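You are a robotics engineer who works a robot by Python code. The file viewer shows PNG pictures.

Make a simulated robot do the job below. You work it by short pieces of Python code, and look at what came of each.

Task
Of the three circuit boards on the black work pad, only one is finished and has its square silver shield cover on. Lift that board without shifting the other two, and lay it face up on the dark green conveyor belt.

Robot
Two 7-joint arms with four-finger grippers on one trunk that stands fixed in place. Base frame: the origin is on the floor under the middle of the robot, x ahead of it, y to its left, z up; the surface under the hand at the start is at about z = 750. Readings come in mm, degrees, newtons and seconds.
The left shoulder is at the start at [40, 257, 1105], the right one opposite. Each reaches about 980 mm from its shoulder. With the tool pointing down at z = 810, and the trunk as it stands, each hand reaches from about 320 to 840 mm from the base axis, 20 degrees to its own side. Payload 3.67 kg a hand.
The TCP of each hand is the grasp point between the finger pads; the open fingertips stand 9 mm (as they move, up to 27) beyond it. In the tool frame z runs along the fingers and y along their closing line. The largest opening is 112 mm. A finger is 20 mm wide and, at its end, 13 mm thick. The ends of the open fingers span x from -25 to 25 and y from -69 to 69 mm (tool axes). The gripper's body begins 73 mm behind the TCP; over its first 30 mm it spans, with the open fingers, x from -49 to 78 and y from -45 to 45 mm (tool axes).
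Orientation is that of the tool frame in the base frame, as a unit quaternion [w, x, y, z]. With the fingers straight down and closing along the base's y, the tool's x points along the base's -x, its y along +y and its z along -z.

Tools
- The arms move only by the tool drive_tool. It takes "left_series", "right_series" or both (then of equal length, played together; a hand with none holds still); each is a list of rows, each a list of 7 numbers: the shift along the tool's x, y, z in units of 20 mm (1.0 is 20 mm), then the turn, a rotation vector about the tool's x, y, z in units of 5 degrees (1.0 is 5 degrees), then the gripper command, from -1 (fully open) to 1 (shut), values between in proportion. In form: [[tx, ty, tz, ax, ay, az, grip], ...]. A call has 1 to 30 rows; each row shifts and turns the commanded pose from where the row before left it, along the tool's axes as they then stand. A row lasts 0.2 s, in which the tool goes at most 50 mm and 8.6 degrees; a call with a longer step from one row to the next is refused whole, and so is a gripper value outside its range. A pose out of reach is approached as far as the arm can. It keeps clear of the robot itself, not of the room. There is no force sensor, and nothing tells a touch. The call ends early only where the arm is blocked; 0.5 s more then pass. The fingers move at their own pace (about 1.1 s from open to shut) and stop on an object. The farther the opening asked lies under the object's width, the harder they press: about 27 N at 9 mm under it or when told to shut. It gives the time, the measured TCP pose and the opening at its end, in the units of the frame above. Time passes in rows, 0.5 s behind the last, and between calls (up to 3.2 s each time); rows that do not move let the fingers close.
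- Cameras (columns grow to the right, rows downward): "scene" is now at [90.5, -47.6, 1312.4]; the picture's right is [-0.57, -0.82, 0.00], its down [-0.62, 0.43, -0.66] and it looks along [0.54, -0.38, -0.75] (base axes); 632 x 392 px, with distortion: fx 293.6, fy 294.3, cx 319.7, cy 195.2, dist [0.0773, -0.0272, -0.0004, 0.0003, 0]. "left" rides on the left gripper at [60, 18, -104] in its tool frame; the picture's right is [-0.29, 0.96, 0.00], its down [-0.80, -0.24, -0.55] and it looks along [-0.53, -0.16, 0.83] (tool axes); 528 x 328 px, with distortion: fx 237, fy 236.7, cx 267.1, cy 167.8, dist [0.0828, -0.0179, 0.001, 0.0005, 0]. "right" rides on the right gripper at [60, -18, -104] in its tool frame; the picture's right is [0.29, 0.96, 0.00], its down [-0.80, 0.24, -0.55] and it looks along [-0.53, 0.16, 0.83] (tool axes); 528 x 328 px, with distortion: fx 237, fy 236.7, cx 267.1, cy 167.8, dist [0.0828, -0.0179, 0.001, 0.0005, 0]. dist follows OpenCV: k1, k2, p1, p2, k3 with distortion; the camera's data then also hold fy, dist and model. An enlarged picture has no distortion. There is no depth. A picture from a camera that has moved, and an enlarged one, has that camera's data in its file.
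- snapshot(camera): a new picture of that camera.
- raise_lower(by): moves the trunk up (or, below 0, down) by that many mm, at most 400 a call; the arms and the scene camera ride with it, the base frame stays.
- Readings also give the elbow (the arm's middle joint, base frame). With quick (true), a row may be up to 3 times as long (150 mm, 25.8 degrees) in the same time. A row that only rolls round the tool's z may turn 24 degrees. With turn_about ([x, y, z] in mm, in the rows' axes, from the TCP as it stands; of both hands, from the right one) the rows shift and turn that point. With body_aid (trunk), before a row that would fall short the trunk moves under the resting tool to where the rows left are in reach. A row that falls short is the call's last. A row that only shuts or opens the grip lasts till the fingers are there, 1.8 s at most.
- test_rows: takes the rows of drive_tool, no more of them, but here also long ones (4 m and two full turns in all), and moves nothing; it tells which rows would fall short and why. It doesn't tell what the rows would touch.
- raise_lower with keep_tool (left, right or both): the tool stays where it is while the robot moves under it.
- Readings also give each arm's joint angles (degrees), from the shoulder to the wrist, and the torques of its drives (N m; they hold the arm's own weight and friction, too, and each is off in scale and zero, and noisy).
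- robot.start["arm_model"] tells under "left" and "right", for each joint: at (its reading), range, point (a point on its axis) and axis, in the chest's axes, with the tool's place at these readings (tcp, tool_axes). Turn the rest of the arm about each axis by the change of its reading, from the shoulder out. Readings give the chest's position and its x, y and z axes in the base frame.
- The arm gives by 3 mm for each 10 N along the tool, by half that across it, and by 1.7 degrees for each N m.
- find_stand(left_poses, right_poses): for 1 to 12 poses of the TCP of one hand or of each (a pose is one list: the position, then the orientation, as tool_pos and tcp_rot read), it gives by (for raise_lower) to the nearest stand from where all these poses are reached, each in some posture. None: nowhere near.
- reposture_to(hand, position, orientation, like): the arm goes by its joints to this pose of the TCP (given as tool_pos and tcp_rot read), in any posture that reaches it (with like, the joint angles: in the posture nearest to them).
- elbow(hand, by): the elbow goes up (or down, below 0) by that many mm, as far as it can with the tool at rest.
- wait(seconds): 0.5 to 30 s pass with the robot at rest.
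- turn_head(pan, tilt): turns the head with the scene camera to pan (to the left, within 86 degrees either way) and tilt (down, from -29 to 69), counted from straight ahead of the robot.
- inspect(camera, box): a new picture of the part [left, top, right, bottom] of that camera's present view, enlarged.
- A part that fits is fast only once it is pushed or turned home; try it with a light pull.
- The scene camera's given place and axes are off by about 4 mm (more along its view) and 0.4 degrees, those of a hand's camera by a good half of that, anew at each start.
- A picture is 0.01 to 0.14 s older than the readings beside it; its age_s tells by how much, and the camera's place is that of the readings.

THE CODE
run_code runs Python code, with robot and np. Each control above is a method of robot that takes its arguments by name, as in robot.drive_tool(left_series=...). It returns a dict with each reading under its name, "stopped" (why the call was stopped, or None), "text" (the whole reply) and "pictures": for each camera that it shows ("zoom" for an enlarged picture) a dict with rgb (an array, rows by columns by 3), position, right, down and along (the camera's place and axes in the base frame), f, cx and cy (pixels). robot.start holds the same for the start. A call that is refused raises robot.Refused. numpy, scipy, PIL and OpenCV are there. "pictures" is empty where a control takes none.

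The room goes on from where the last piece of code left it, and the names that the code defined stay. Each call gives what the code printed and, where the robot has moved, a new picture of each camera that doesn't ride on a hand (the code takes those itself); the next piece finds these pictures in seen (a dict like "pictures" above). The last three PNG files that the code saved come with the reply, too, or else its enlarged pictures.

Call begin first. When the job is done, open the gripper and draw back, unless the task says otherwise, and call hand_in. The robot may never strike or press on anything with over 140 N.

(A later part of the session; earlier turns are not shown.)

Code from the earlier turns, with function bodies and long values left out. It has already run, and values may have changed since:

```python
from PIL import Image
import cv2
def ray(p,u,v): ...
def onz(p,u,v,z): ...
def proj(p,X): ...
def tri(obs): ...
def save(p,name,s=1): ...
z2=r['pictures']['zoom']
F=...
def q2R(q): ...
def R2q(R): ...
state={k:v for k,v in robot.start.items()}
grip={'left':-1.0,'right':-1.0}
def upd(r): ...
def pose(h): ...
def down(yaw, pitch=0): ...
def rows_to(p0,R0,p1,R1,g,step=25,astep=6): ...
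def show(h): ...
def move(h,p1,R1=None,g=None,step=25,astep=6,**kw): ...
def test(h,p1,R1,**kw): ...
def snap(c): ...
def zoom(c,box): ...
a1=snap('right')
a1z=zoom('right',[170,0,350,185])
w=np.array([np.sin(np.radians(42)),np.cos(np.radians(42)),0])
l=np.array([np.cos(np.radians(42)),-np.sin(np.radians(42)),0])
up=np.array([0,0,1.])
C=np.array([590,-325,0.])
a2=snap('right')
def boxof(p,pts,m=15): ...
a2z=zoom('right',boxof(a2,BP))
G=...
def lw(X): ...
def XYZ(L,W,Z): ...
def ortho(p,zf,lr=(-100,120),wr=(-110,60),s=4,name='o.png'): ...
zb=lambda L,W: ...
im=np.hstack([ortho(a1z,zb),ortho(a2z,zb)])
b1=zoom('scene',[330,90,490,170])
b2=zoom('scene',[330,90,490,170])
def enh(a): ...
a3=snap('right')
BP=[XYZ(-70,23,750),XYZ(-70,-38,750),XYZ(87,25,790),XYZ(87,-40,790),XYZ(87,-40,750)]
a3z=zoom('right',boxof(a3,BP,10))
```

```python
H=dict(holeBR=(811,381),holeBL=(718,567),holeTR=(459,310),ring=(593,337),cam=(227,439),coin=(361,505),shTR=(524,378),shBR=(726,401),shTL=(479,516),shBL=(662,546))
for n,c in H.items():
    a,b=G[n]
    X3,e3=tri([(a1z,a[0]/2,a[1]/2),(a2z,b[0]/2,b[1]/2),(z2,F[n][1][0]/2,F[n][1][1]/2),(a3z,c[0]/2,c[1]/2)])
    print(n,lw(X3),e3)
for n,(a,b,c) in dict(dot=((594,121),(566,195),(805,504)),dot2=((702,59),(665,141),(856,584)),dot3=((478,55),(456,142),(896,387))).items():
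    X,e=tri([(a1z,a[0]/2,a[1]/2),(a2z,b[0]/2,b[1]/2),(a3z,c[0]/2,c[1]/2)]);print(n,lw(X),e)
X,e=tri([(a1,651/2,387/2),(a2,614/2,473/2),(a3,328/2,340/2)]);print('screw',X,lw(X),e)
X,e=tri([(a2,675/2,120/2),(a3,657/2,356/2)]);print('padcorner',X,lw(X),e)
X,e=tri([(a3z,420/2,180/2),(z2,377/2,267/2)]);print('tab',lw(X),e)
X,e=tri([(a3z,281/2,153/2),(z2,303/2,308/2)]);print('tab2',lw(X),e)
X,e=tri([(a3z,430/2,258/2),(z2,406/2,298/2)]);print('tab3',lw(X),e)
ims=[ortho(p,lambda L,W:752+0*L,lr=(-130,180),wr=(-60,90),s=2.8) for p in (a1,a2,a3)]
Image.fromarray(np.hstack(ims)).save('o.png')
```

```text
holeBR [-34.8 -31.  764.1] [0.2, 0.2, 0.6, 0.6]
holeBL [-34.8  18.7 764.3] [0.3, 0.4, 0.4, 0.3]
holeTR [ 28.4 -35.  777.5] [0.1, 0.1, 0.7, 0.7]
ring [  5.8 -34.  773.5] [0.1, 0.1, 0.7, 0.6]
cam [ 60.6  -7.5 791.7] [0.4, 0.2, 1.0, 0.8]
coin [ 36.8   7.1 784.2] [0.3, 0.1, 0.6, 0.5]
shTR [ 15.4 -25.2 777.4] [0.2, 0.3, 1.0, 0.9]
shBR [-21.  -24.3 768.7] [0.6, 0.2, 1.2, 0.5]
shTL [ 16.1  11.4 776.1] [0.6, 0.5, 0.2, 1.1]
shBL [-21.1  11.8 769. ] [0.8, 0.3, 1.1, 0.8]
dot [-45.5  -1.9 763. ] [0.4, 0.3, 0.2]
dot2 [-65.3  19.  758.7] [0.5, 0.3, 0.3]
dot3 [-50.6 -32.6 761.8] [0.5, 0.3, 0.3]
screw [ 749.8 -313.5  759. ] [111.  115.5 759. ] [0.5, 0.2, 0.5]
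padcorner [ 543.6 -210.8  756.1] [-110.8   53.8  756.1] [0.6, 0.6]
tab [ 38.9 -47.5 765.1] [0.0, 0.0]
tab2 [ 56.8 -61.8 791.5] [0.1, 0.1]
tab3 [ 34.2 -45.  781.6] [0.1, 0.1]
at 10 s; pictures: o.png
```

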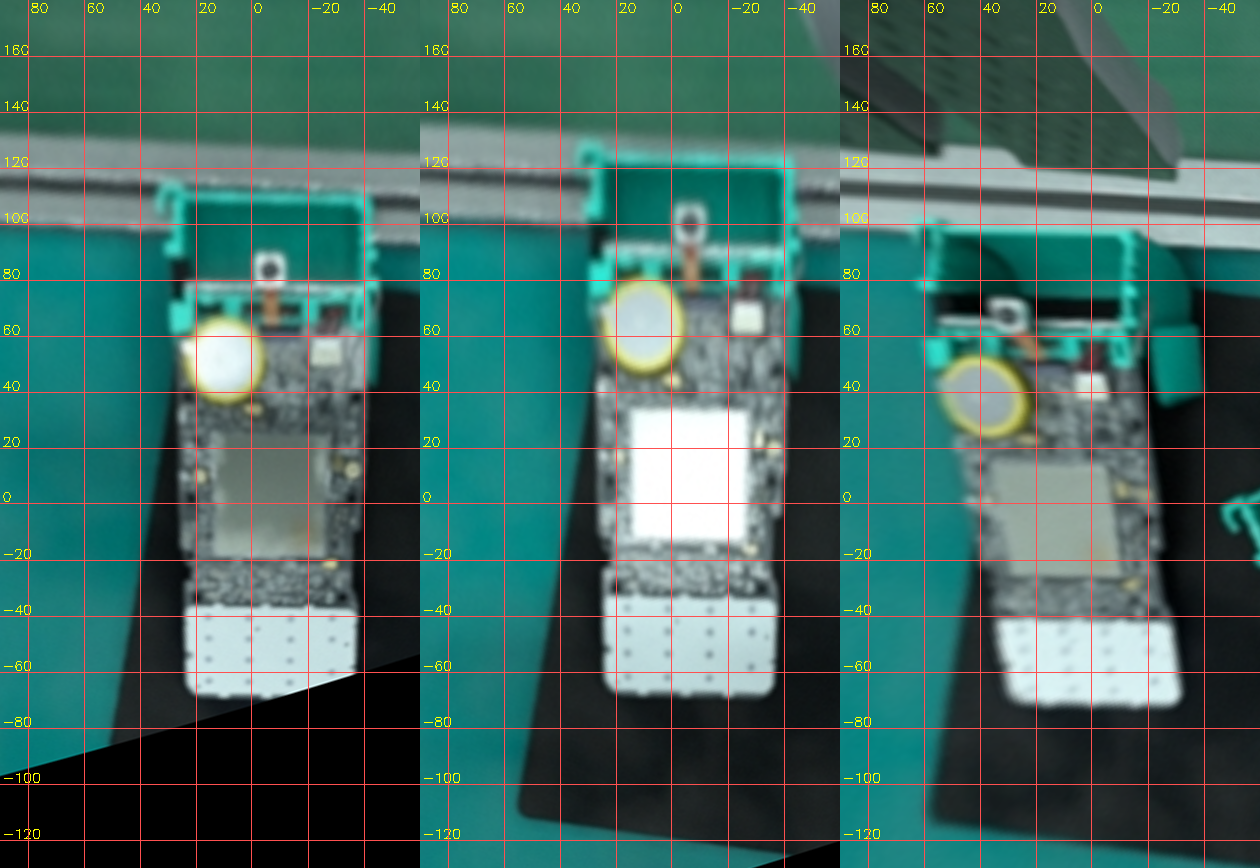

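```python
move('right',XYZ(60,-90,900),down(-42))
for L,W in [(230,0),(230,-100),(250,-100),(230,-200),(250,-200)]:
    print(L,W,XYZ(L,W,780));test('right',XYZ(L,W,780),down(-44.5))
```

```text
right [ 575.1 -432.6  898.1] z [-0.006, -0.004, -1.0] y [0.675, 0.738, -0.007] w 111.9 t 13.4 stop None
230 0 [ 760.9 -478.9  780. ]
right hand would fall short: row 5, 6 (row 5: joint 1, 2 at its end (1 is at the shoulder); short by 39.0 mm and 0.0 degrees; the last pose is in reach with the trunk moved by -50.0 mm; with body_aid the robot looks for a place from which the rows are in reach)
230 -100 [ 694.  -553.2  780. ]
right hand would fall short: row 6 (row 6: joint 1, 2 at its end (1 is at the shoulder); short by 30.0 mm and 0.0 degrees; another posture of the arm reaches the last pose; with body_aid the robot looks for a place from which the rows are in reach)
250 -100 [ 708.9 -566.6  780. ]
right hand would fall short: row 5, 6 (row 5: joint 1, 2 at its end (1 is at the shoulder); short by 12.0 mm and 0.0 degrees; another posture of the arm reaches the last pose; with body_aid the robot looks for a place from which the rows are in reach)
230 -200 [ 627.1 -627.5  780. ]
every row is in reach
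250 -200 [ 642.  -640.9  780. ]
right hand would fall short: row 7 (row 7: joint 1, 5 at its end (1 is at the shoulder); short by 19.0 mm and 0.0 degrees; another posture of the arm reaches the last pose; with body_aid the robot looks for a place from which the rows are in reach)
at 13 s; pictures: scene
```

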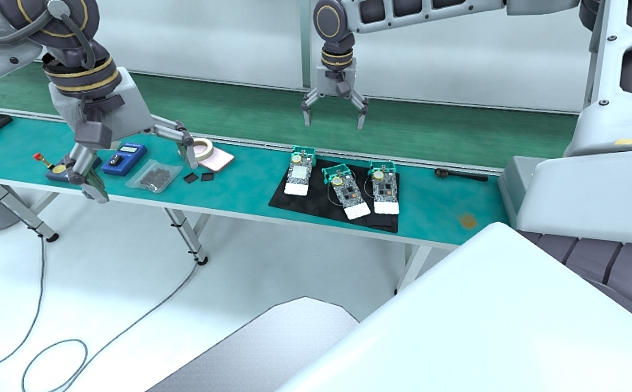

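```python
print(state['right_joint angles'],state['right_elbow'])
def P7(p,R): return [*map(float,p),*R2q(R)]
poses=[P7(XYZ(7,-7.7,780),down(-42.5)),P7(XYZ(7,-7.7,880),down(-42.5)),P7(XYZ(245,-120,860),down(-44)),P7(XYZ(245,-120,770),down(-44))]
print(robot.find_stand(right_poses=poses)['text'])
r=upd(robot.raise_lower(by=-80,keep_tool='both'));print(r['text'])
for L,W in [(7,-7.7),(240,0),(240,-100),(260,-100),(240,-200)]:
    print(L,W,XYZ(L,W,775));test('right',XYZ(L,W,775),down(-43))
```

```text
[-42.6, 124.3, 28.9, 94.6, 114.1, -70.8, 63.4] [202.1, -537.3, 1242.7]
by: None
clock: 15.3
left_tool_pos: [507.4, -20.7, 1001.5]
left_tcp_rot: [0.0, -0.001, 1.0, 0.002]
left_grip_width: 112.1
left_joint angles: [102.1, 19.0, -76.5, 90.8, -78.0, 107.0, -104.9]
left_joint torques: [25.0, -0.05, 12.49, -1.19, -0.26, 0.04, -0.06]
left_elbow: [372.6, 341.7, 1102.1]
right_tool_pos: [575.1, -433.1, 898.4]
right_tcp_rot: [-0.002, 0.36, 0.933, -0.003]
right_grip_width: 111.9
right_joint angles: [-36.0, 124.6, 31.3, 92.6, 117.0, -79.8, 62.0]
right_joint torques: [20.32, 11.26, 11.92, -4.16, -0.06, 0.23, -0.24]
right_elbow: [188.7, -536.7, 1178.4]
trunk travel left (down, up): [-145.0, 369.0]
chest position: [4.7, -1.1, 1023.3]
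chest axes: [[1.0, 0.0, -0.0048], [0.0, 1.0, 0.0017], [0.0048, -0.0017, 1.0]]
head pan, tilt: [-34.8, 48.6]
7 -7.7 [ 590.  -335.4  775. ]
every row is in reach
240 0 [ 768.4 -485.6  775. ]
right hand would fall short: row 5, 6 (row 5: joint 1, 2 at its end (1 is at the shoulder); short by 21.0 mm and 0.0 degrees; no clear posture reaches the last pose from here; it does with the tool turned by [1.0, -30.0, 0.0] degrees about the base axes; with body_aid the robot looks for a place from which the rows are in reach)
240 -100 [ 701.4 -559.9  775. ]
right hand would fall short: row 6 (row 6: joint 1, 2 at its end (1 is at the shoulder); short by 8.0 mm and 0.0 degrees; another posture of the arm reaches the last pose; with body_aid the robot looks for a place from which the rows are in reach)
260 -100 [ 716.3 -573.3  775. ]
right hand would fall short: row 6 (row 6: joint 1, 2 at its end (1 is at the shoulder); short by 28.0 mm and 0.0 degrees; another posture of the arm reaches the last pose; with body_aid the robot looks for a place from which the rows are in reach)
240 -200 [ 634.5 -634.2  775. ]
every row is in reach
at 15 s; pictures: scene
```

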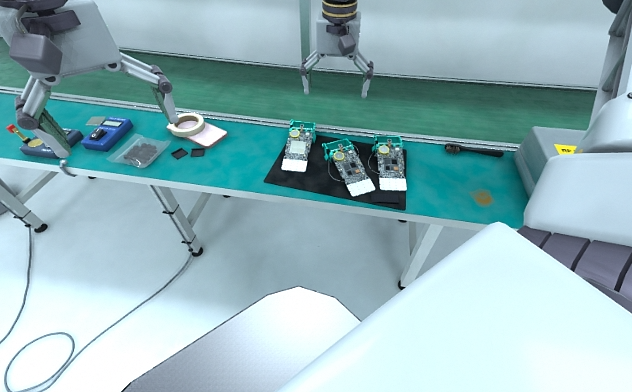

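```python
r=upd(robot.elbow(hand='right',by=-90));print(state['right_joint angles'],state['right_elbow'],state['stopped']);show('right')
for L,W in [(7,-7.7),(240,0),(240,-100),(260,-100),(240,-200),(260,-200),(240,-280)]:
    print(L,W,XYZ(L,W,775));test('right',XYZ(L,W,775),down(-43))
```

```text
[-63.0, 113.5, 69.1, 92.9, 100.3, -93.6, 66.9] [194.4, -567.1, 1091.5] None
right [ 575.4 -432.5  897. ] z [-0.006, -0.004, -1.0] y [0.672, 0.741, -0.007] w 111.9 t 17.4 stop None
7 -7.7 [ 590.  -335.4  775. ]
every row is in reach
240 0 [ 768.4 -485.6  775. ]
right hand would fall short: row 5, 6 (row 5: joint 1, 2 at its end (1 is at the shoulder); short by 20.0 mm and 0.0 degrees; no clear posture reaches the last pose from here; it does with the tool turned by [1.0, -30.0, 0.0] degrees about the base axes; with body_aid the robot looks for a place from which the rows are in reach)
240 -100 [ 701.4 -559.9  775. ]
right hand would fall short: row 6 (row 6: joint 1, 2 at its end (1 is at the shoulder); short by 7.0 mm and 0.0 degrees; another posture of the arm reaches the last pose; with body_aid the robot looks for a place from which the rows are in reach)
260 -100 [ 716.3 -573.3  775. ]
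right hand would fall short: row 6 (row 6: joint 1, 2 at its end (1 is at the shoulder); short by 27.0 mm and 0.0 degrees; another posture of the arm reaches the last pose; with body_aid the robot looks for a place from which the rows are in reach)
240 -200 [ 634.5 -634.2  775. ]
every row is in reach
260 -200 [ 649.4 -647.6  775. ]
every row is in reach
240 -280 [ 581.  -693.7  775. ]
every row is in reach
at 17 s; pictures: scene
```

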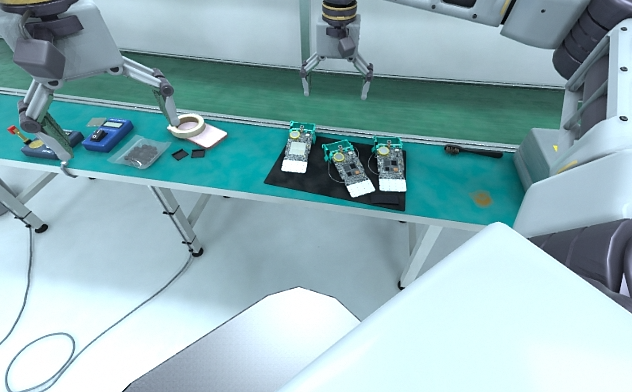

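```python
views=[]
for L,W,Z in [(140,-220,880),(200,-220,880),(255,-220,880)]:
    move('right',XYZ(L,W,Z),down(-43))
    views.append((snap('right'),zoom('right',[160,0,400,200])))
print(state['right_joint angles'],state['right_elbow'])
Image.fromarray(np.vstack([np.hstack([v[0]['rgb'] for v in views]),np.hstack([v[1]['rgb'] for v in views])])).save('v.png')
def samp(p,X):
    uv=proj(p,X.reshape(-1,3)).reshape(*X.shape[:2],2).astype(np.float32)
    return cv2.remap(p['rgb'].astype(np.float32).mean(2),uv[...,0],uv[...,1],cv2.INTER_LINEAR,borderValue=np.nan)
ims=[ortho(v[0],lambda L,W:752+0*L,lr=(60,450),wr=(-320,-120),s=2) for v in views]
Image.fromarray(np.hstack(ims)).save('o.png')
```

```text
right [ 545.9 -583.8  881.2] z [0.004, 0.005, -1.0] y [0.683, 0.73, 0.006] w 111.9 t 19.2 stop None
clock: 21.1
left_tool_pos: [506.1, -19.3, 1001.3]
left_tcp_rot: [0.001, 0.0, 1.0, 0.002]
left_grip_width: 112.1
left_joint angles: [101.9, 19.2, -76.5, 91.2, -78.1, 106.8, -104.9]
left_joint torques: [24.63, 0.94, 12.99, -1.78, -0.21, 0.09, -0.08]
left_elbow: [372.6, 341.5, 1103.6]
right_tool_pos: [575.1, -602.5, 865.6]
right_tcp_rot: [-0.006, 0.362, 0.932, 0.002]
right_grip_width: 111.9
right_joint angles: [-49.7, 112.3, 44.2, 74.4, 106.0, -86.9, 42.8]
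right_joint torques: [20.54, 12.34, 11.97, -1.93, -0.06, 0.17, -0.17]
right_elbow: [171.5, -576.4, 1107.2]
right joints allow a turn about the tool's z of: [130.0, -210.0]
trunk travel left (down, up): [-145.0, 369.0]
chest position: [5.2, -1.7, 1023.8]
chest axes: [[1.0, 0.0003, -0.0042], [-0.0003, 1.0, 0.0022], [0.0042, -0.0022, 1.0]]
head pan, tilt: [-34.8, 48.6]
stopped in row 3 (right hand): the arm was blocked; the commanded pose is now the measured one
right [ 575.1 -602.5  865.6] z [-0.01, 0.008, -1.0] y [0.675, 0.738, -0.001] w 111.9 t 21.1 stop stopped in row 3 (right hand): the arm was blocked; the commanded pose is now the measured one
clock: 22.0
left_tool_pos: [509.9, -20.2, 999.6]
left_tcp_rot: [0.0, -0.001, 1.0, 0.002]
left_grip_width: 112.1
left_joint angles: [101.9, 19.0, -76.6, 90.6, -78.2, 106.8, -105.1]
left_joint torques: [24.88, -0.07, 13.57, -0.41, -0.18, 0.2, -0.06]
left_elbow: [374.1, 340.5, 1103.2]
right_tool_pos: [588.0, -615.0, 864.3]
right_tcp_rot: [-0.012, 0.36, 0.933, 0.0]
right_grip_width: 111.9
right_joint angles: [-52.6, 115.6, 44.4, 68.3, 108.6, -86.8, 39.3]
right_joint torques: [22.44, 12.11, 12.01, -2.84, -0.09, -0.01, -0.19]
right_elbow: [190.8, -563.9, 1111.1]
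right joints allow a turn about the tool's z of: [130.0, -210.0]
trunk travel left (down, up): [-145.0, 369.0]
chest position: [5.6, -1.7, 1023.9]
chest axes: [[1.0, 0.0002, -0.0047], [-0.0002, 1.0, 0.0023], [0.0047, -0.0023, 1.0]]
head pan, tilt: [-34.8, 48.6]
stopped in row 3 (right hand): the arm was blocked; the commanded pose is now the measured one
right [ 588.  -615.   864.3] z [-0.022, 0.009, -1.0] y [0.672, 0.741, -0.009] w 111.9 t 22.0 stop stopped in row 3 (right hand): the arm was blocked; the commanded pose is now the measured one
[-52.6, 115.6, 44.4, 68.3, 108.6, -86.8, 39.3] [190.8, -563.9, 1111.1]
at 22 s; pictures: scene, v.png, o.png
```

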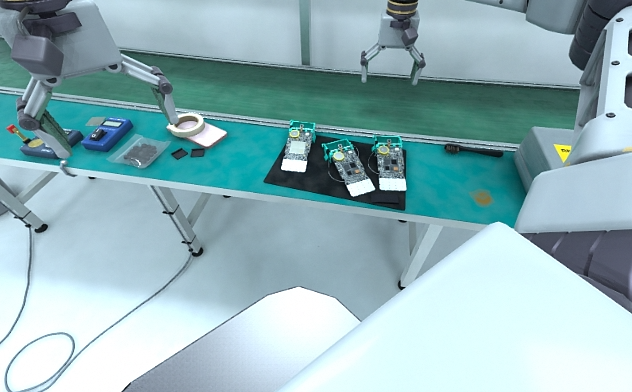

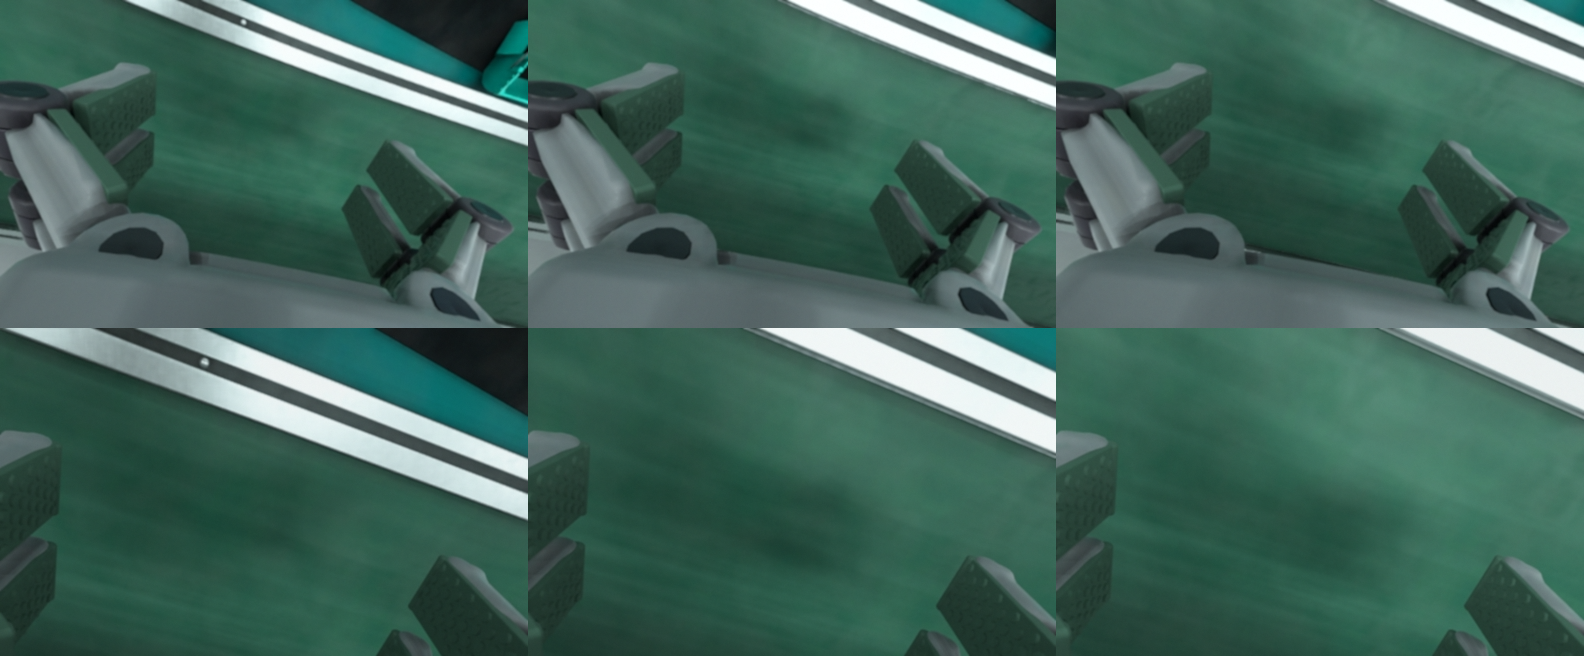

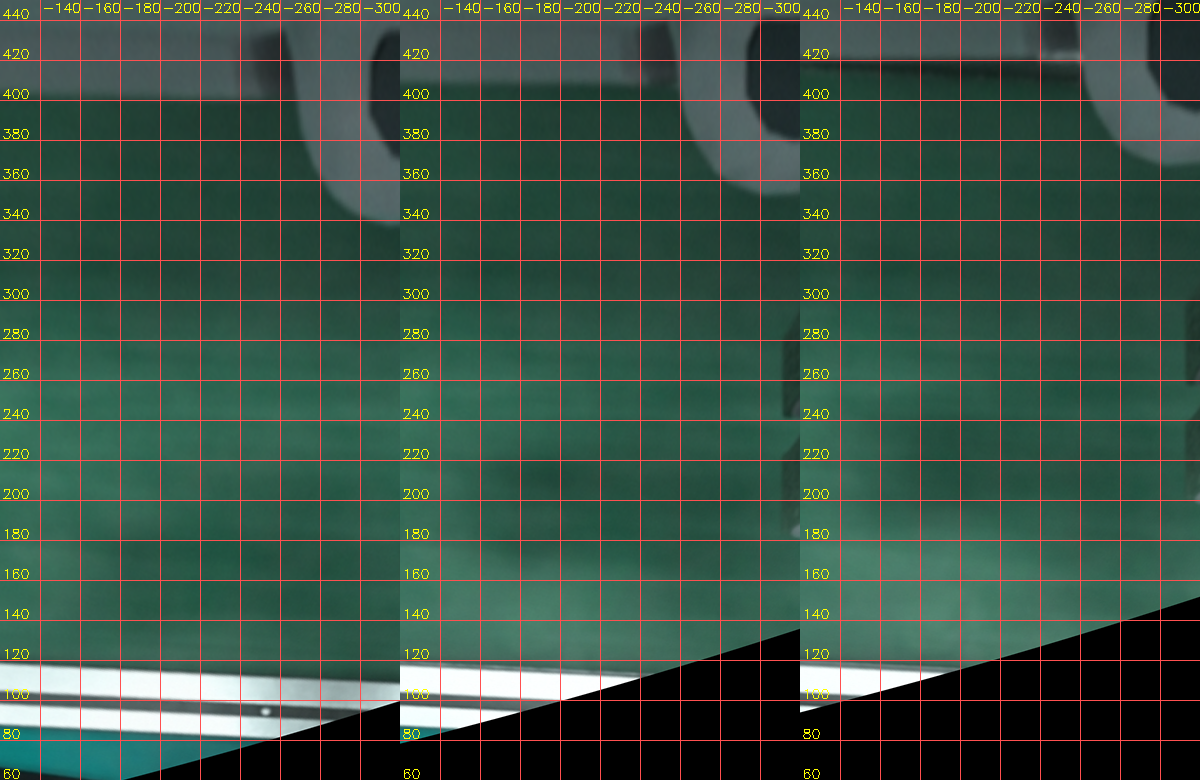

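```python
def move(h,p1,R1=None,g=None,step=25,astep=6,**kw):
    p0,R0=pose(h)
    if R1 is None:R1=R0
    if g is not None: grip[h]=g
    rows=rows_to(p0,R0,p1,R1,grip[h],step,astep)
    for i in range(0,len(rows),30):
        r=upd(robot.drive_tool(**{h+'_series':rows[i:i+30]},**kw))
        if r['stopped']:
            show(h);raise RuntimeError(r['stopped'])
    show(h);return r
r=upd(robot.turn_head(pan=-48,tilt=18))
s1=snap('scene');save(s1,'s1.png',2)
print(s1['position'])
```

```text
[  90.1  -73.4 1278.9]
at 23 s; pictures: scene, s1.png
```

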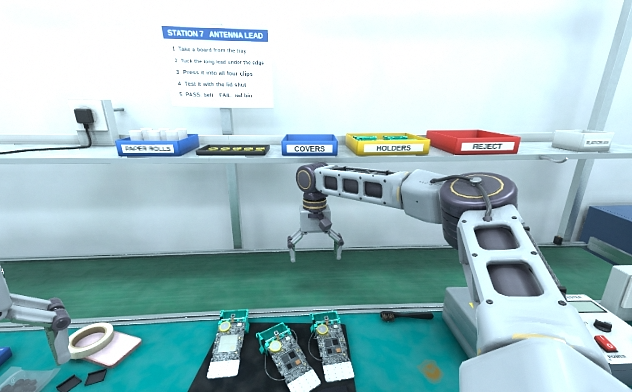

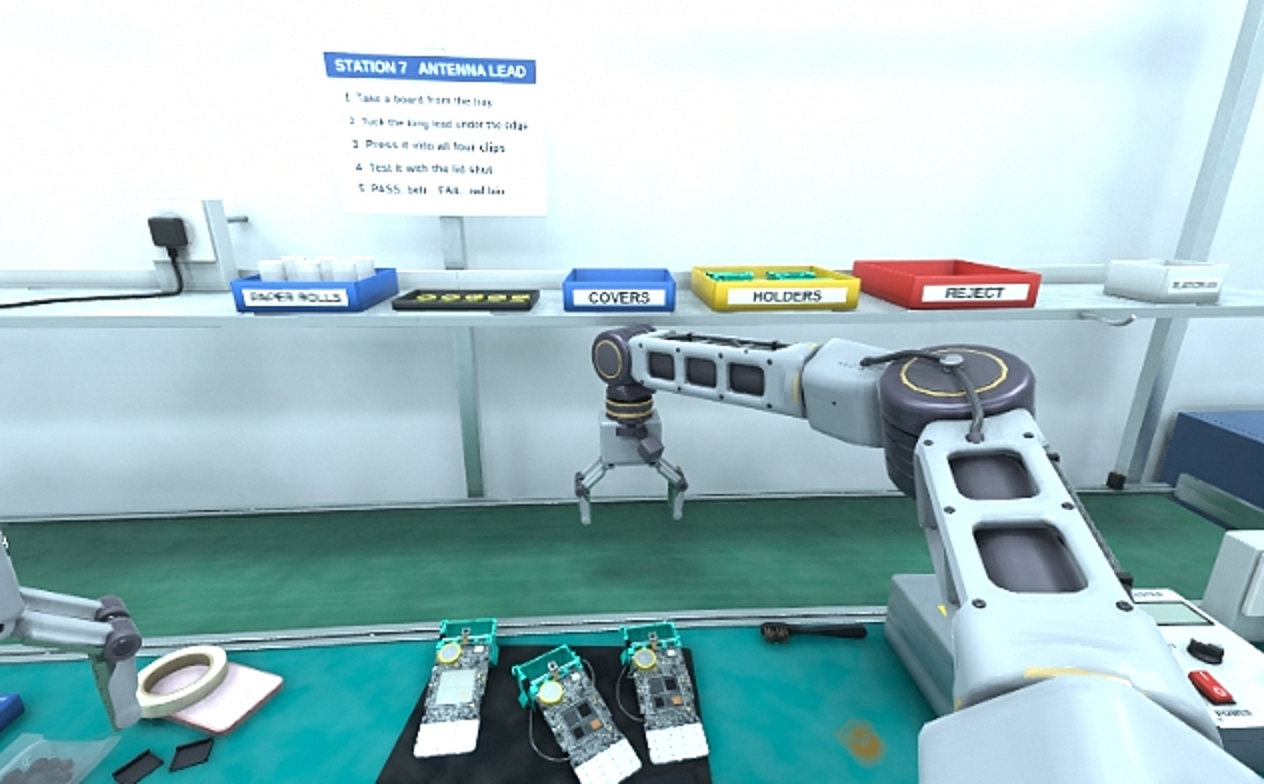

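```python
p,R=pose('right');print(lw(p))
move('right',p+[0,0,-39],down(-43),step=13)
print(state['right_joint angles'],state['right_elbow'],state['right_joint torques'])
sz=zoom('scene',[250,115,470,250]);save(sz,'sz.png',2)
views=[(snap('right'),zoom('right',[160,0,400,200]))]
```

```text
[ 191.1 -218.   866.7]
right [ 585.4 -614.1  827.9] z [-0.002, 0.001, -1.0] y [0.68, 0.734, -0.001] w 111.9 t 25.2 stop None
[-52.2, 114.8, 39.7, 71.3, 109.1, -80.8, 40.7] [185.9, -566.1, 1108.5] [20.9, 11.76, 11.59, -2.68, -0.13, 0.23, -0.19]
at 25 s; pictures: scene, sz.png
```

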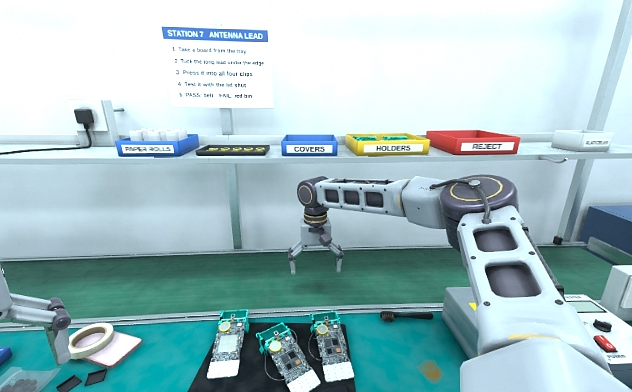

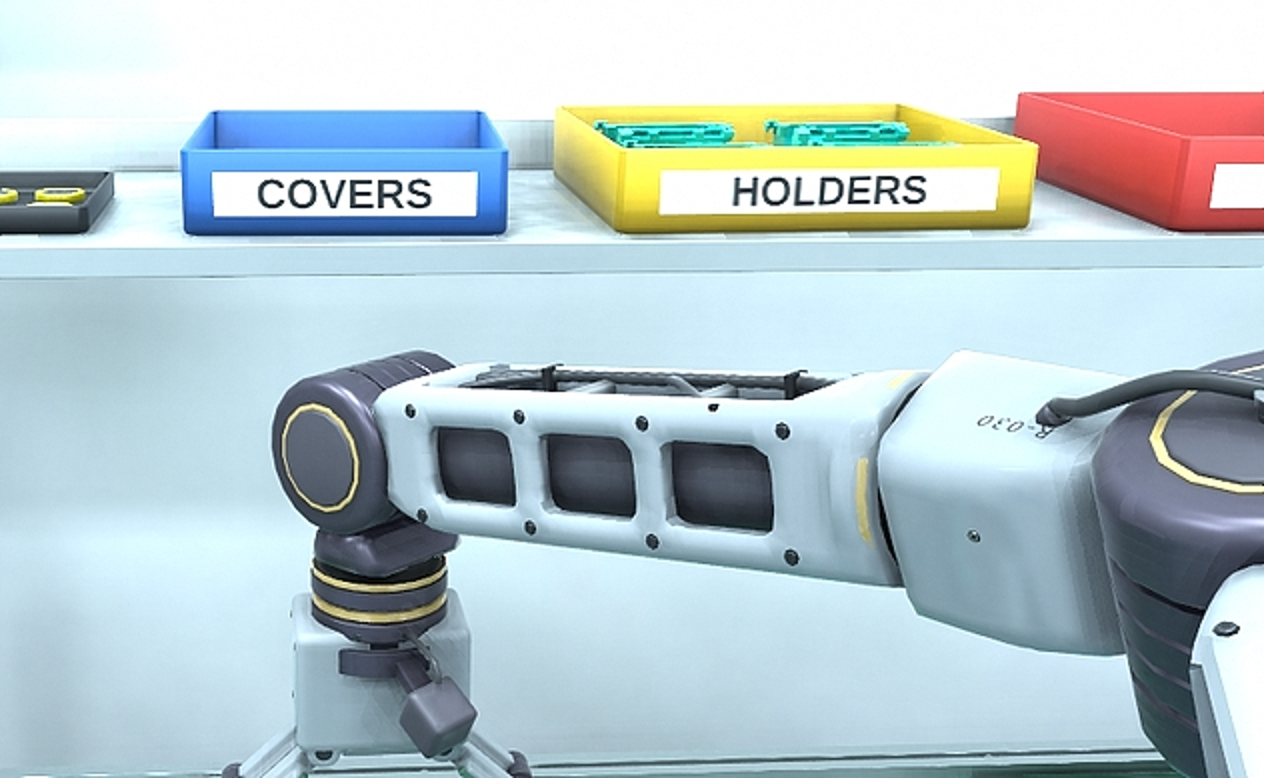

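```python
for z in (1115,1120,1125,1130,1135): print(z,lw(onz(sz,20/2,278/2,z)),lw(onz(sz,1240/2,267/2,z)))
for L,W,Z in [(150,-220,828),(110,-220,835)]:
    move('right',XYZ(L,W,Z),down(-43),step=15)
    views.append((snap('right'),zoom('right',[160,0,400,200])))
def hp(a):
    m=np.isfinite(a);a=np.where(m,a,np.nanmean(a)).astype(np.float32)
    return cv2.GaussianBlur(a,(0,0),1.2)-cv2.GaussianBlur(a,(0,0),6),m
def sweep(pa,pb,lr,wr,zs):
    LL,WW=np.meshgrid(np.arange(*lr,1.),np.arange(*wr,1.),indexing='ij');out=[]
    for z in zs:
        X=C+LL[...,None]*l+WW[...,None]*w+z*up
        a,ma=hp(samp(pa,X));b,mb=hp(samp(pb,X));m=ma&mb
        m=cv2.erode(m.astype(np.uint8),np.ones((9,9)))>0
        out.append(np.corrcoef(a[m],b[m])[0,1] if m.sum()>100 else np.nan)
    return np.array(out)
zs=np.arange(720,775,2.)
for i,j in [(0,1),(1,2),(0,2)]:
    s=sweep(views[i][1],views[j][1],(160,235),(-245,-185),zs);print(i,j,zs[np.nanargmax(s)],np.round(s*100).tolist())
ims=[ortho(v[1],lambda L,W:752+0*L,lr=(60,280),wr=(-280,-160),s=3.5) for v in views]
Image.fromarray(np.hstack(ims)).save('o.png')
```

```text
1115 [ 233.5  -55.1 1115. ] [ 203.4 -621.3 1115. ]
1120 [ 209.9  -57.9 1120. ] [ 180.7 -606.9 1120. ]
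1125 [ 186.3  -60.8 1125. ] [ 158.  -592.5 1125. ]
1130 [ 162.7  -63.6 1130. ] [ 135.3 -578.  1130. ]
1135 [ 139.   -66.4 1135. ] [ 112.6 -563.6 1135. ]
right [ 554.5 -589.3  825.5] z [0.007, -0.005, -1.0] y [0.681, 0.732, 0.001] w 111.9 t 26.2 stop None
right [ 525.9 -562.4  835.6] z [0.0, 0.0, -1.0] y [0.683, 0.731, 0.0] w 111.9 t 27.3 stop None
0 1 746.0 [38.0, 38.0, 39.0, 40.0, 41.0, 42.0, 42.0, 42.0, 42.0, 43.0, 43.0, 42.0, 43.0, 43.0, 42.0, 39.0, 34.0, 28.0, 23.0, 19.0, 15.0, 11.0, 5.0, -4.0, -11.0, -17.0, -22.0, -28.0]
1 2 738.0 [43.0, 46.0, 50.0, 54.0, 57.0, 60.0, 62.0, 64.0, 66.0, 67.0, 66.0, 65.0, 64.0, 62.0, 61.0, 60.0, 58.0, 54.0, 50.0, 44.0, 37.0, 27.0, 15.0, 5.0, -1.0, -5.0, -5.0, -4.0]
0 2 746.0 [14.0, 14.0, 14.0, 15.0, 16.0, 18.0, 20.0, 21.0, 22.0, 24.0, 26.0, 28.0, 30.0, 31.0, 31.0, 29.0, 24.0, 18.0, 10.0, 2.0, -6.0, -14.0, -22.0, -27.0, -29.0, -30.0, -29.0, -25.0]
at 27 s; pictures: scene, o.png
```

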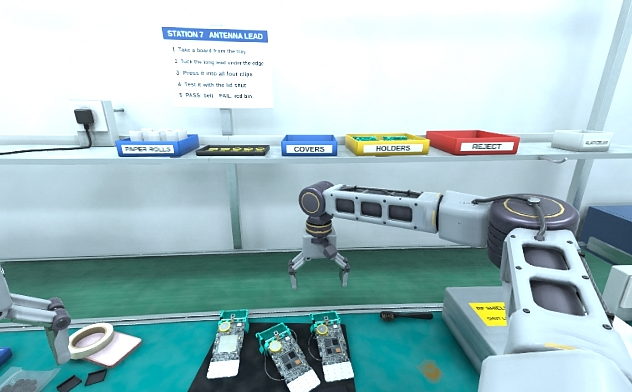

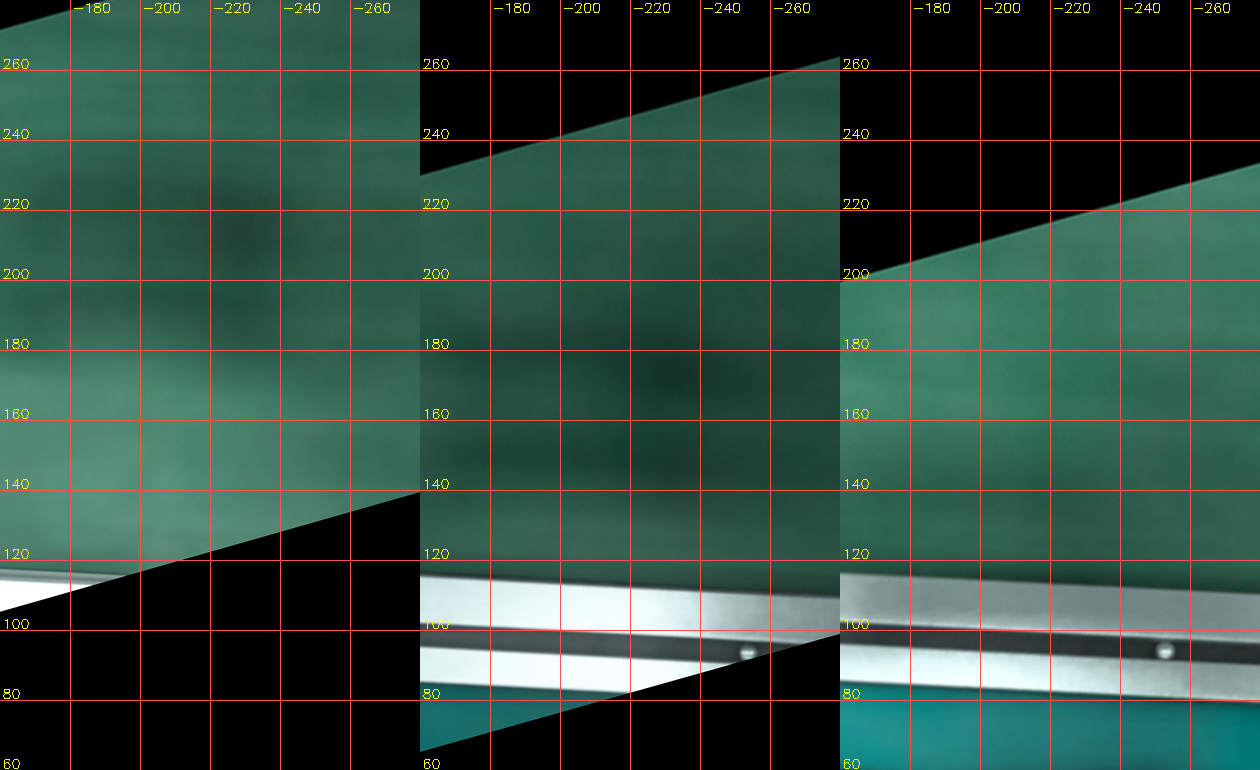

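```python
th=np.radians(-45.1);n_=np.array([np.cos(th),np.sin(th),0]);t_=np.array([-np.sin(th),np.cos(th),0])
def sweep2(pa,pb,lr,wr,zs,s1=0.8,s2=3):
    LL,WW=np.meshgrid(np.arange(*lr,.5),np.arange(*wr,1.),indexing='ij');out=[]
    for z in zs:
        X=XYZ(0,-220,0)+LL[...,None]*n_+(WW[...,None]+220)*t_+z*up
        o=[]
        for p in(pa,pb):
            a=np.log(samp(p,X));m=np.isfinite(a);a=np.where(m,a,np.nanmean(a)).astype(np.float32)
            a=cv2.GaussianBlur(a,(0,0),sigmaX=4,sigmaY=s1*2)-cv2.GaussianBlur(a,(0,0),sigmaX=4,sigmaY=s2*2)
            o.append((a,m))
        m=cv2.erode((o[0][1]&o[1][1]).astype(np.uint8),np.ones((35,25)))>0
        out.append(np.corrcoef(o[0][0][m],o[1][0][m])[0,1] if m.sum()>100 else np.nan)
    return np.array(out)
zs=np.arange(730,762,1.)
for i,j,lr in [(0,1,(150,250)),(1,2,(130,220)),(0,2,(150,220))]:
    s=sweep2(views[i][1],views[j][1],lr,(-275,-165),zs,0.6,2);print(i,j,zs[np.nanargmax(s)],np.round(s*100).astype(int).tolist())
move('right',XYZ(70,-220,860),down(-42.5))
upd(robot.turn_head(pan=-36,tilt=38))
move('right',XYZ(7,-7.7,860),down(-42.5))
def setgrip(h,g,n=1):
    grip[h]=g
    upd(robot.drive_tool(**{h+'_series':[[0,0,0,0,0,0,float(g)]]*n}));show(h)
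gw=lambda mm:1-2*mm/112
fv={}
for mm in (60,74):
    setgrip('right',gw(mm),2)
    fv[mm]=(snap('right'),zoom('scene',boxof(snap('scene'),[XYZ(7,60,830),XYZ(7,-80,920)],5)))
Image.fromarray(np.hstack([fv[60][0]['rgb'],fv[74][0]['rgb']])).resize((1584,492),Image.BICUBIC).save('v.png')
save(fv[60][1],'f60.png',2);save(fv[74][1],'f74.png',2)
```

```text
0 1 748.0 [-10, -10, -11, -11, -9, -8, -9, -7, 1, 12, 24, 35, 45, 52, 56, 60, 64, 68, 70, 69, 66, 61, 54, 47, 40, 32, 25, 16, 9, 2, -4, -10]
1 2 749.0 [-10, -9, -6, -3, 1, 6, 11, 16, 20, 24, 27, 33, 40, 47, 54, 60, 64, 67, 69, 69, 69, 67, 65, 61, 56, 51, 45, 40, 34, 29, 25, 20]
0 2 749.0 [-11, -12, -13, -15, -16, -18, -19, -20, -19, -18, -16, -11, -3, 7, 19, 32, 45, 55, 60, 61, 56, 46, 34, 21, 9, -1, -9, -15, -21, -24, -26, -28]
right [ 495.4 -535.8  859.8] z [-0.002, 0.001, -1.0] y [0.674, 0.739, -0.001] w 111.9 t 28.3 stop None
right [ 589.8 -336.   862.5] z [-0.003, 0.003, -1.0] y [0.676, 0.737, 0.0] w 111.9 t 31.9 stop None
right [ 590.  -336.1  862. ] z [0.004, -0.001, -1.0] y [0.675, 0.738, 0.001] w 59.9 t 32.9 stop None
right [ 589.8 -336.1  862.3] z [0.002, -0.001, -1.0] y [0.675, 0.738, 0.001] w 73.9 t 33.6 stop None
at 34 s; pictures: scene, v.png, f60.png, f74.png
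```

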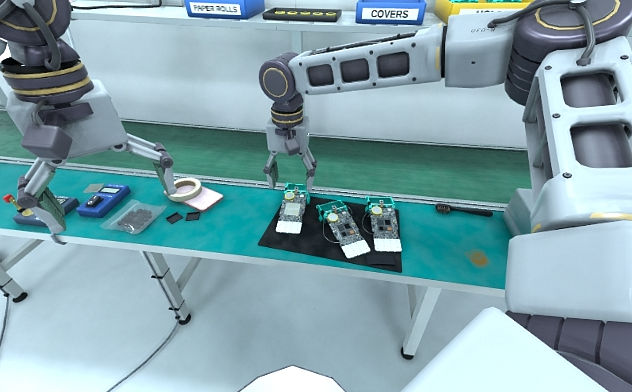

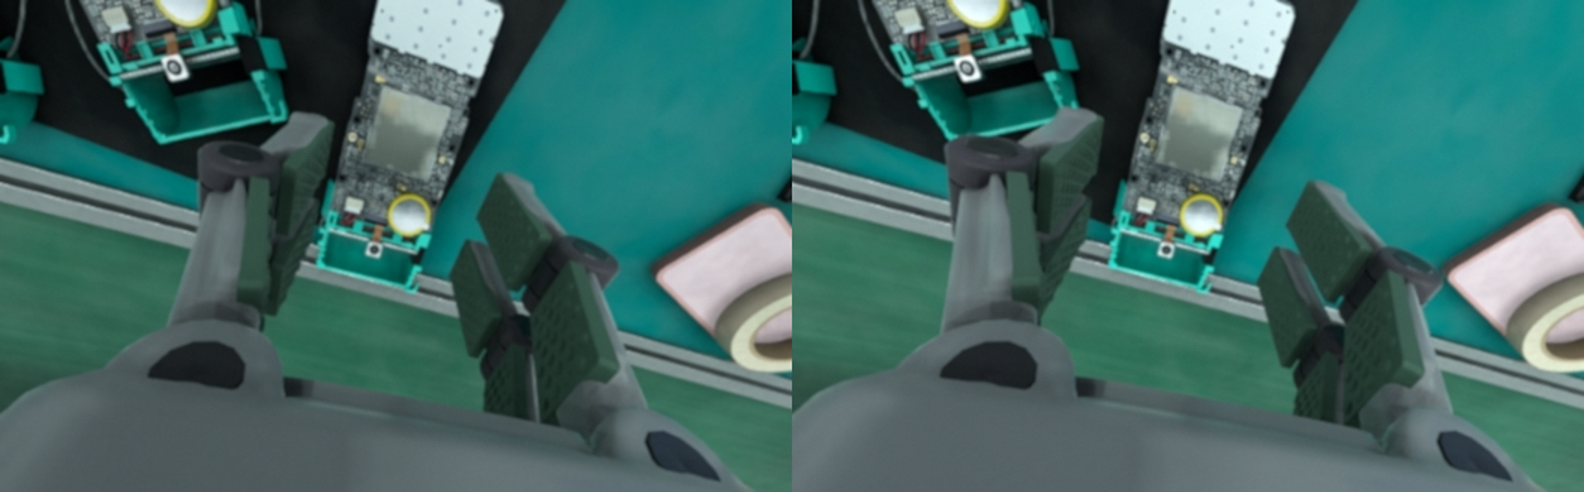

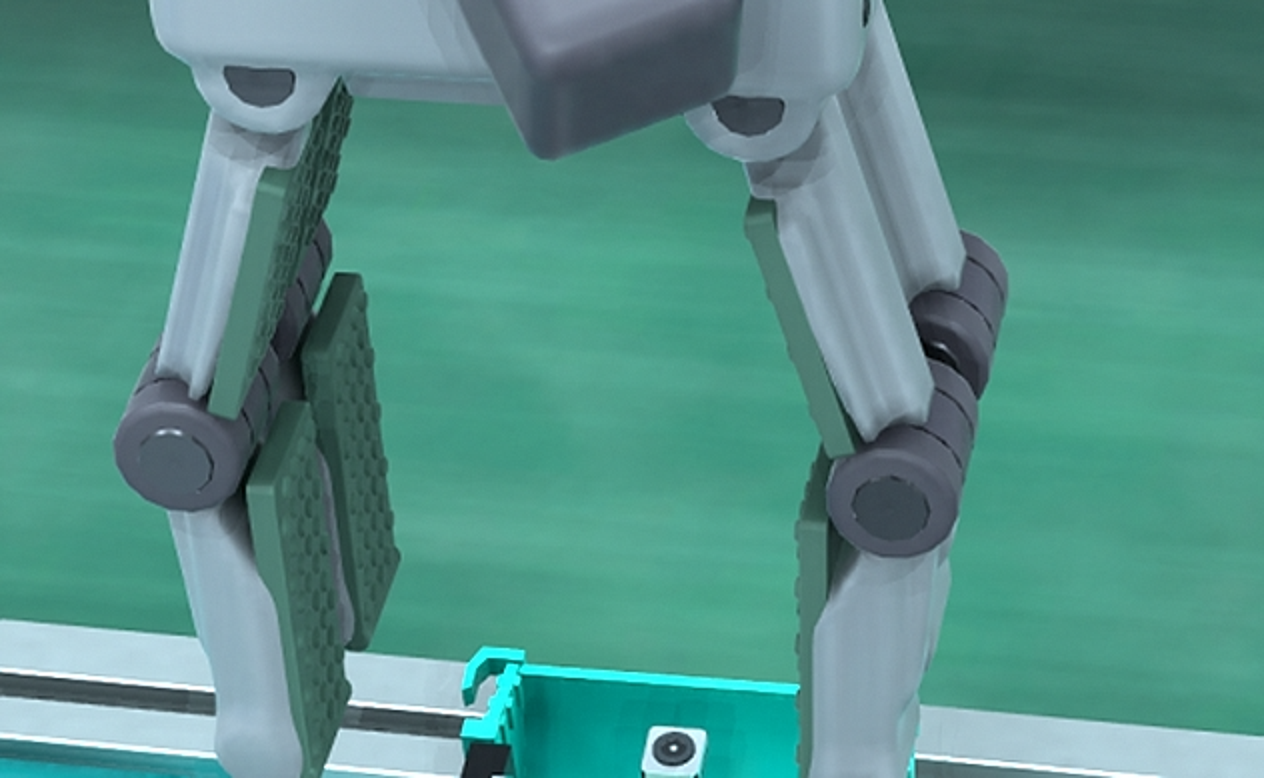

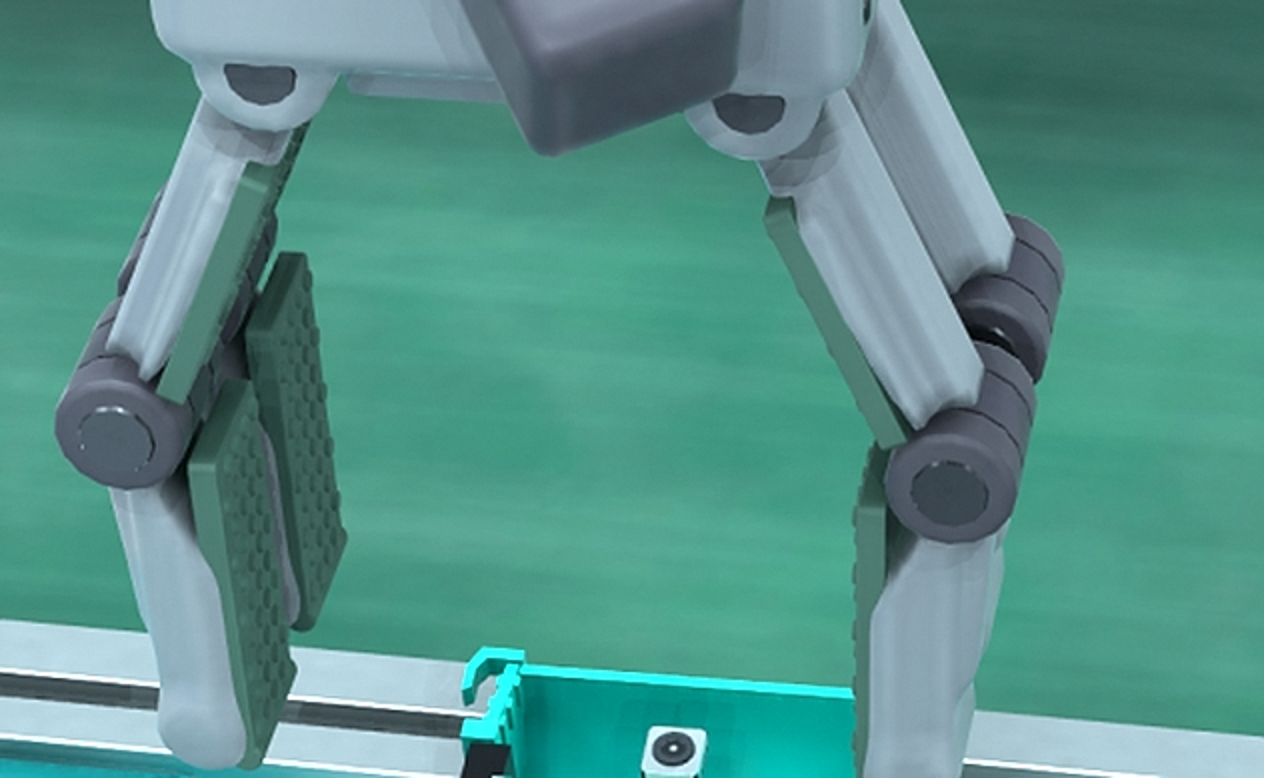

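```python
p,R=pose('right')
def tooldir(pic,u,v):
    o,d=ray(pic,u,v);return R.inv().apply(o-p),R.inv().apply(d)
for mm,pts in {60:[(499,174),(477,216),(334,124)],74:[(1308-792,182),(1286-792,224),(1103-792,118)]}.items():
    for (u,v),x,s in zip(pts,(25,5,25),(1,1,-1)):
        o,d=tooldir(fv[mm][0],u/1.5,v/1.5)
        print(mm,'by x',o+d*(x-o[0])/d[0],'by y',o+d*(s*mm/2-o[1])/d[1])
a4z=zoom('right',[170,0,350,200])
im=np.hstack([ortho(a4z,lambda L,W:771.5+0.21*L,lr=(-80,100)),ortho(a3z,lambda L,W:771.5+0.21*L,lr=(-80,100))]);Image.fromarray(im).save('o.png')
for z in (750,752,754,756):
    print(z,[lw(onz(pp,u/2,v/2,z)) for pp,u,v in [(a1z,858,2),(a1z,600,455),(a2z,858,20),(a2z,600,445),(a3z,585,573),(a3z,790,654)]])
```

```text
60 by x [25.  30.4 22.2] by y [25.3 30.  21.1]
60 by x [ 5.  31.3 26.1] by y [ 6.4 30.  22.8]
60 by x [ 25.  -31.   22.7] by y [ 27.8 -30.   13.2]
74 by x [25.  36.4 18.9] by y [24.6 37.  20.3]
74 by x [ 5.  38.1 23. ] by y [ 6.1 37.  20.5]
74 by x [ 25.  -38.7  21.7] by y [ 28.1 -37.   11.3]
750 [array([-86.7,  51.9, 750. ]), array([ 44.4,  30. , 750. ]), array([-105.8,   56.9,  750. ]), array([ 40. ,  33.1, 750. ]), array([-12.5,  44.2, 750. ]), array([-64.5,  53.3, 750. ])]
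752 [array([-86.5,  51.3, 752. ]), array([ 43.5,  29.7, 752. ]), array([-106. ,   56.3,  752. ]), array([ 38.6,  32.6, 752. ]), array([-12.2,  42.2, 752. ]), array([-63.6,  51.2, 752. ])]
754 [array([-86.3,  50.8, 754. ]), array([ 42.7,  29.3, 754. ]), array([-106.2,   55.7,  754. ]), array([ 37.1,  32.2, 754. ]), array([-11.8,  40.3, 754. ]), array([-62.8,  49.2, 754. ])]
756 [array([-86.1,  50.2, 756. ]), array([ 41.8,  28.9, 756. ]), array([-106.4,   55. ,  756. ]), array([ 35.7,  31.8, 756. ]), array([-11.4,  38.3, 756. ]), array([-62. ,  47.1, 756. ])]
at 34 s; pictures: o.png
```

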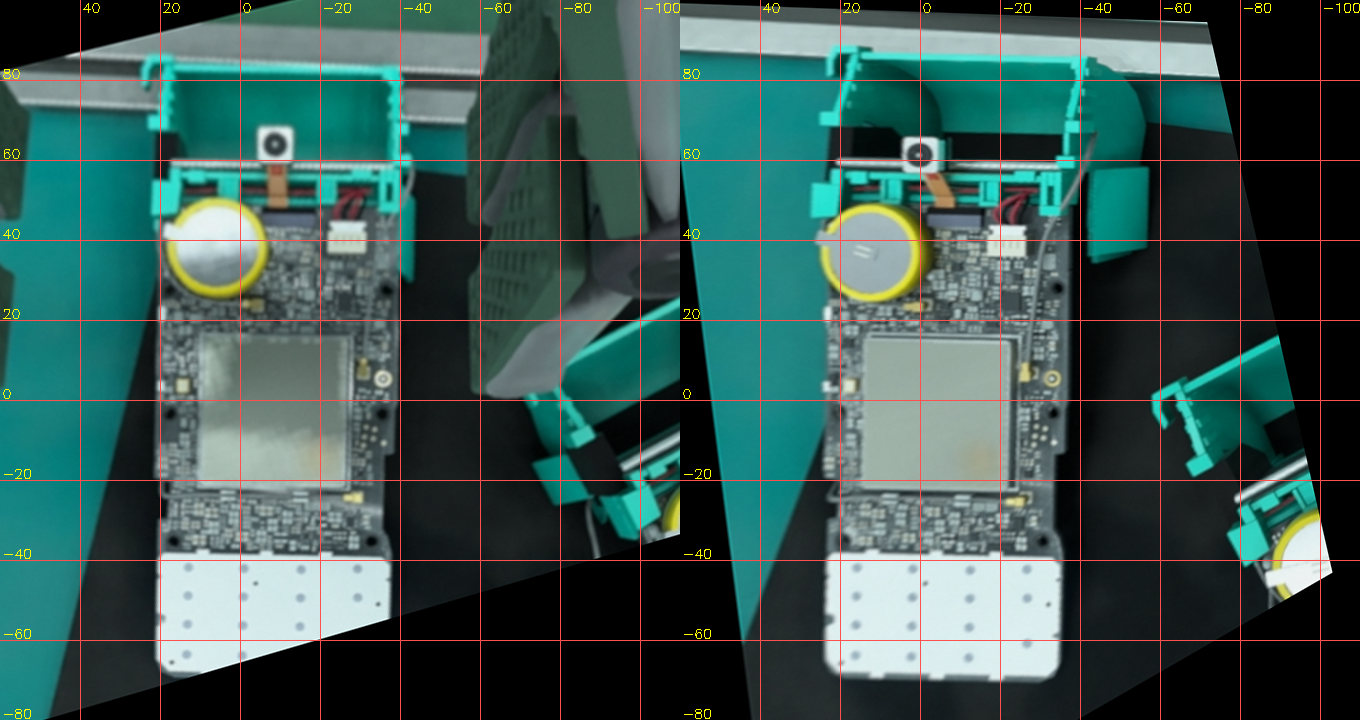

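```python
move('right',XYZ(6,-8.3,812),down(-42.6),step=12)
print(lw(pose('right')[0]),state['right_joint angles'])
a5=snap('right');a5z=zoom('right',[130,0,400,230]);save(a5z,'a5z.png',2)
sc=zoom('scene',boxof(snap('scene'),[XYZ(-70,60,750),XYZ(-70,-100,750),XYZ(7,-100,860)],5));save(sc,'sc.png',2)
im=ortho(a5z,lambda L,W:771.5+0.21*L,lr=(-80,100));Image.fromarray(im).save('o.png')
```

```text
right [ 589.  -333.8  811.3] z [-0.002, 0.001, -1.0] y [0.681, 0.732, -0.001] w 73.9 t 35.1 stop None
[  5.1  -7.2 811.3] [-53.2, 129.0, 43.2, 96.5, 111.0, -72.0, 75.9]
at 35 s; pictures: scene, a5z.png, sc.png, o.png
```

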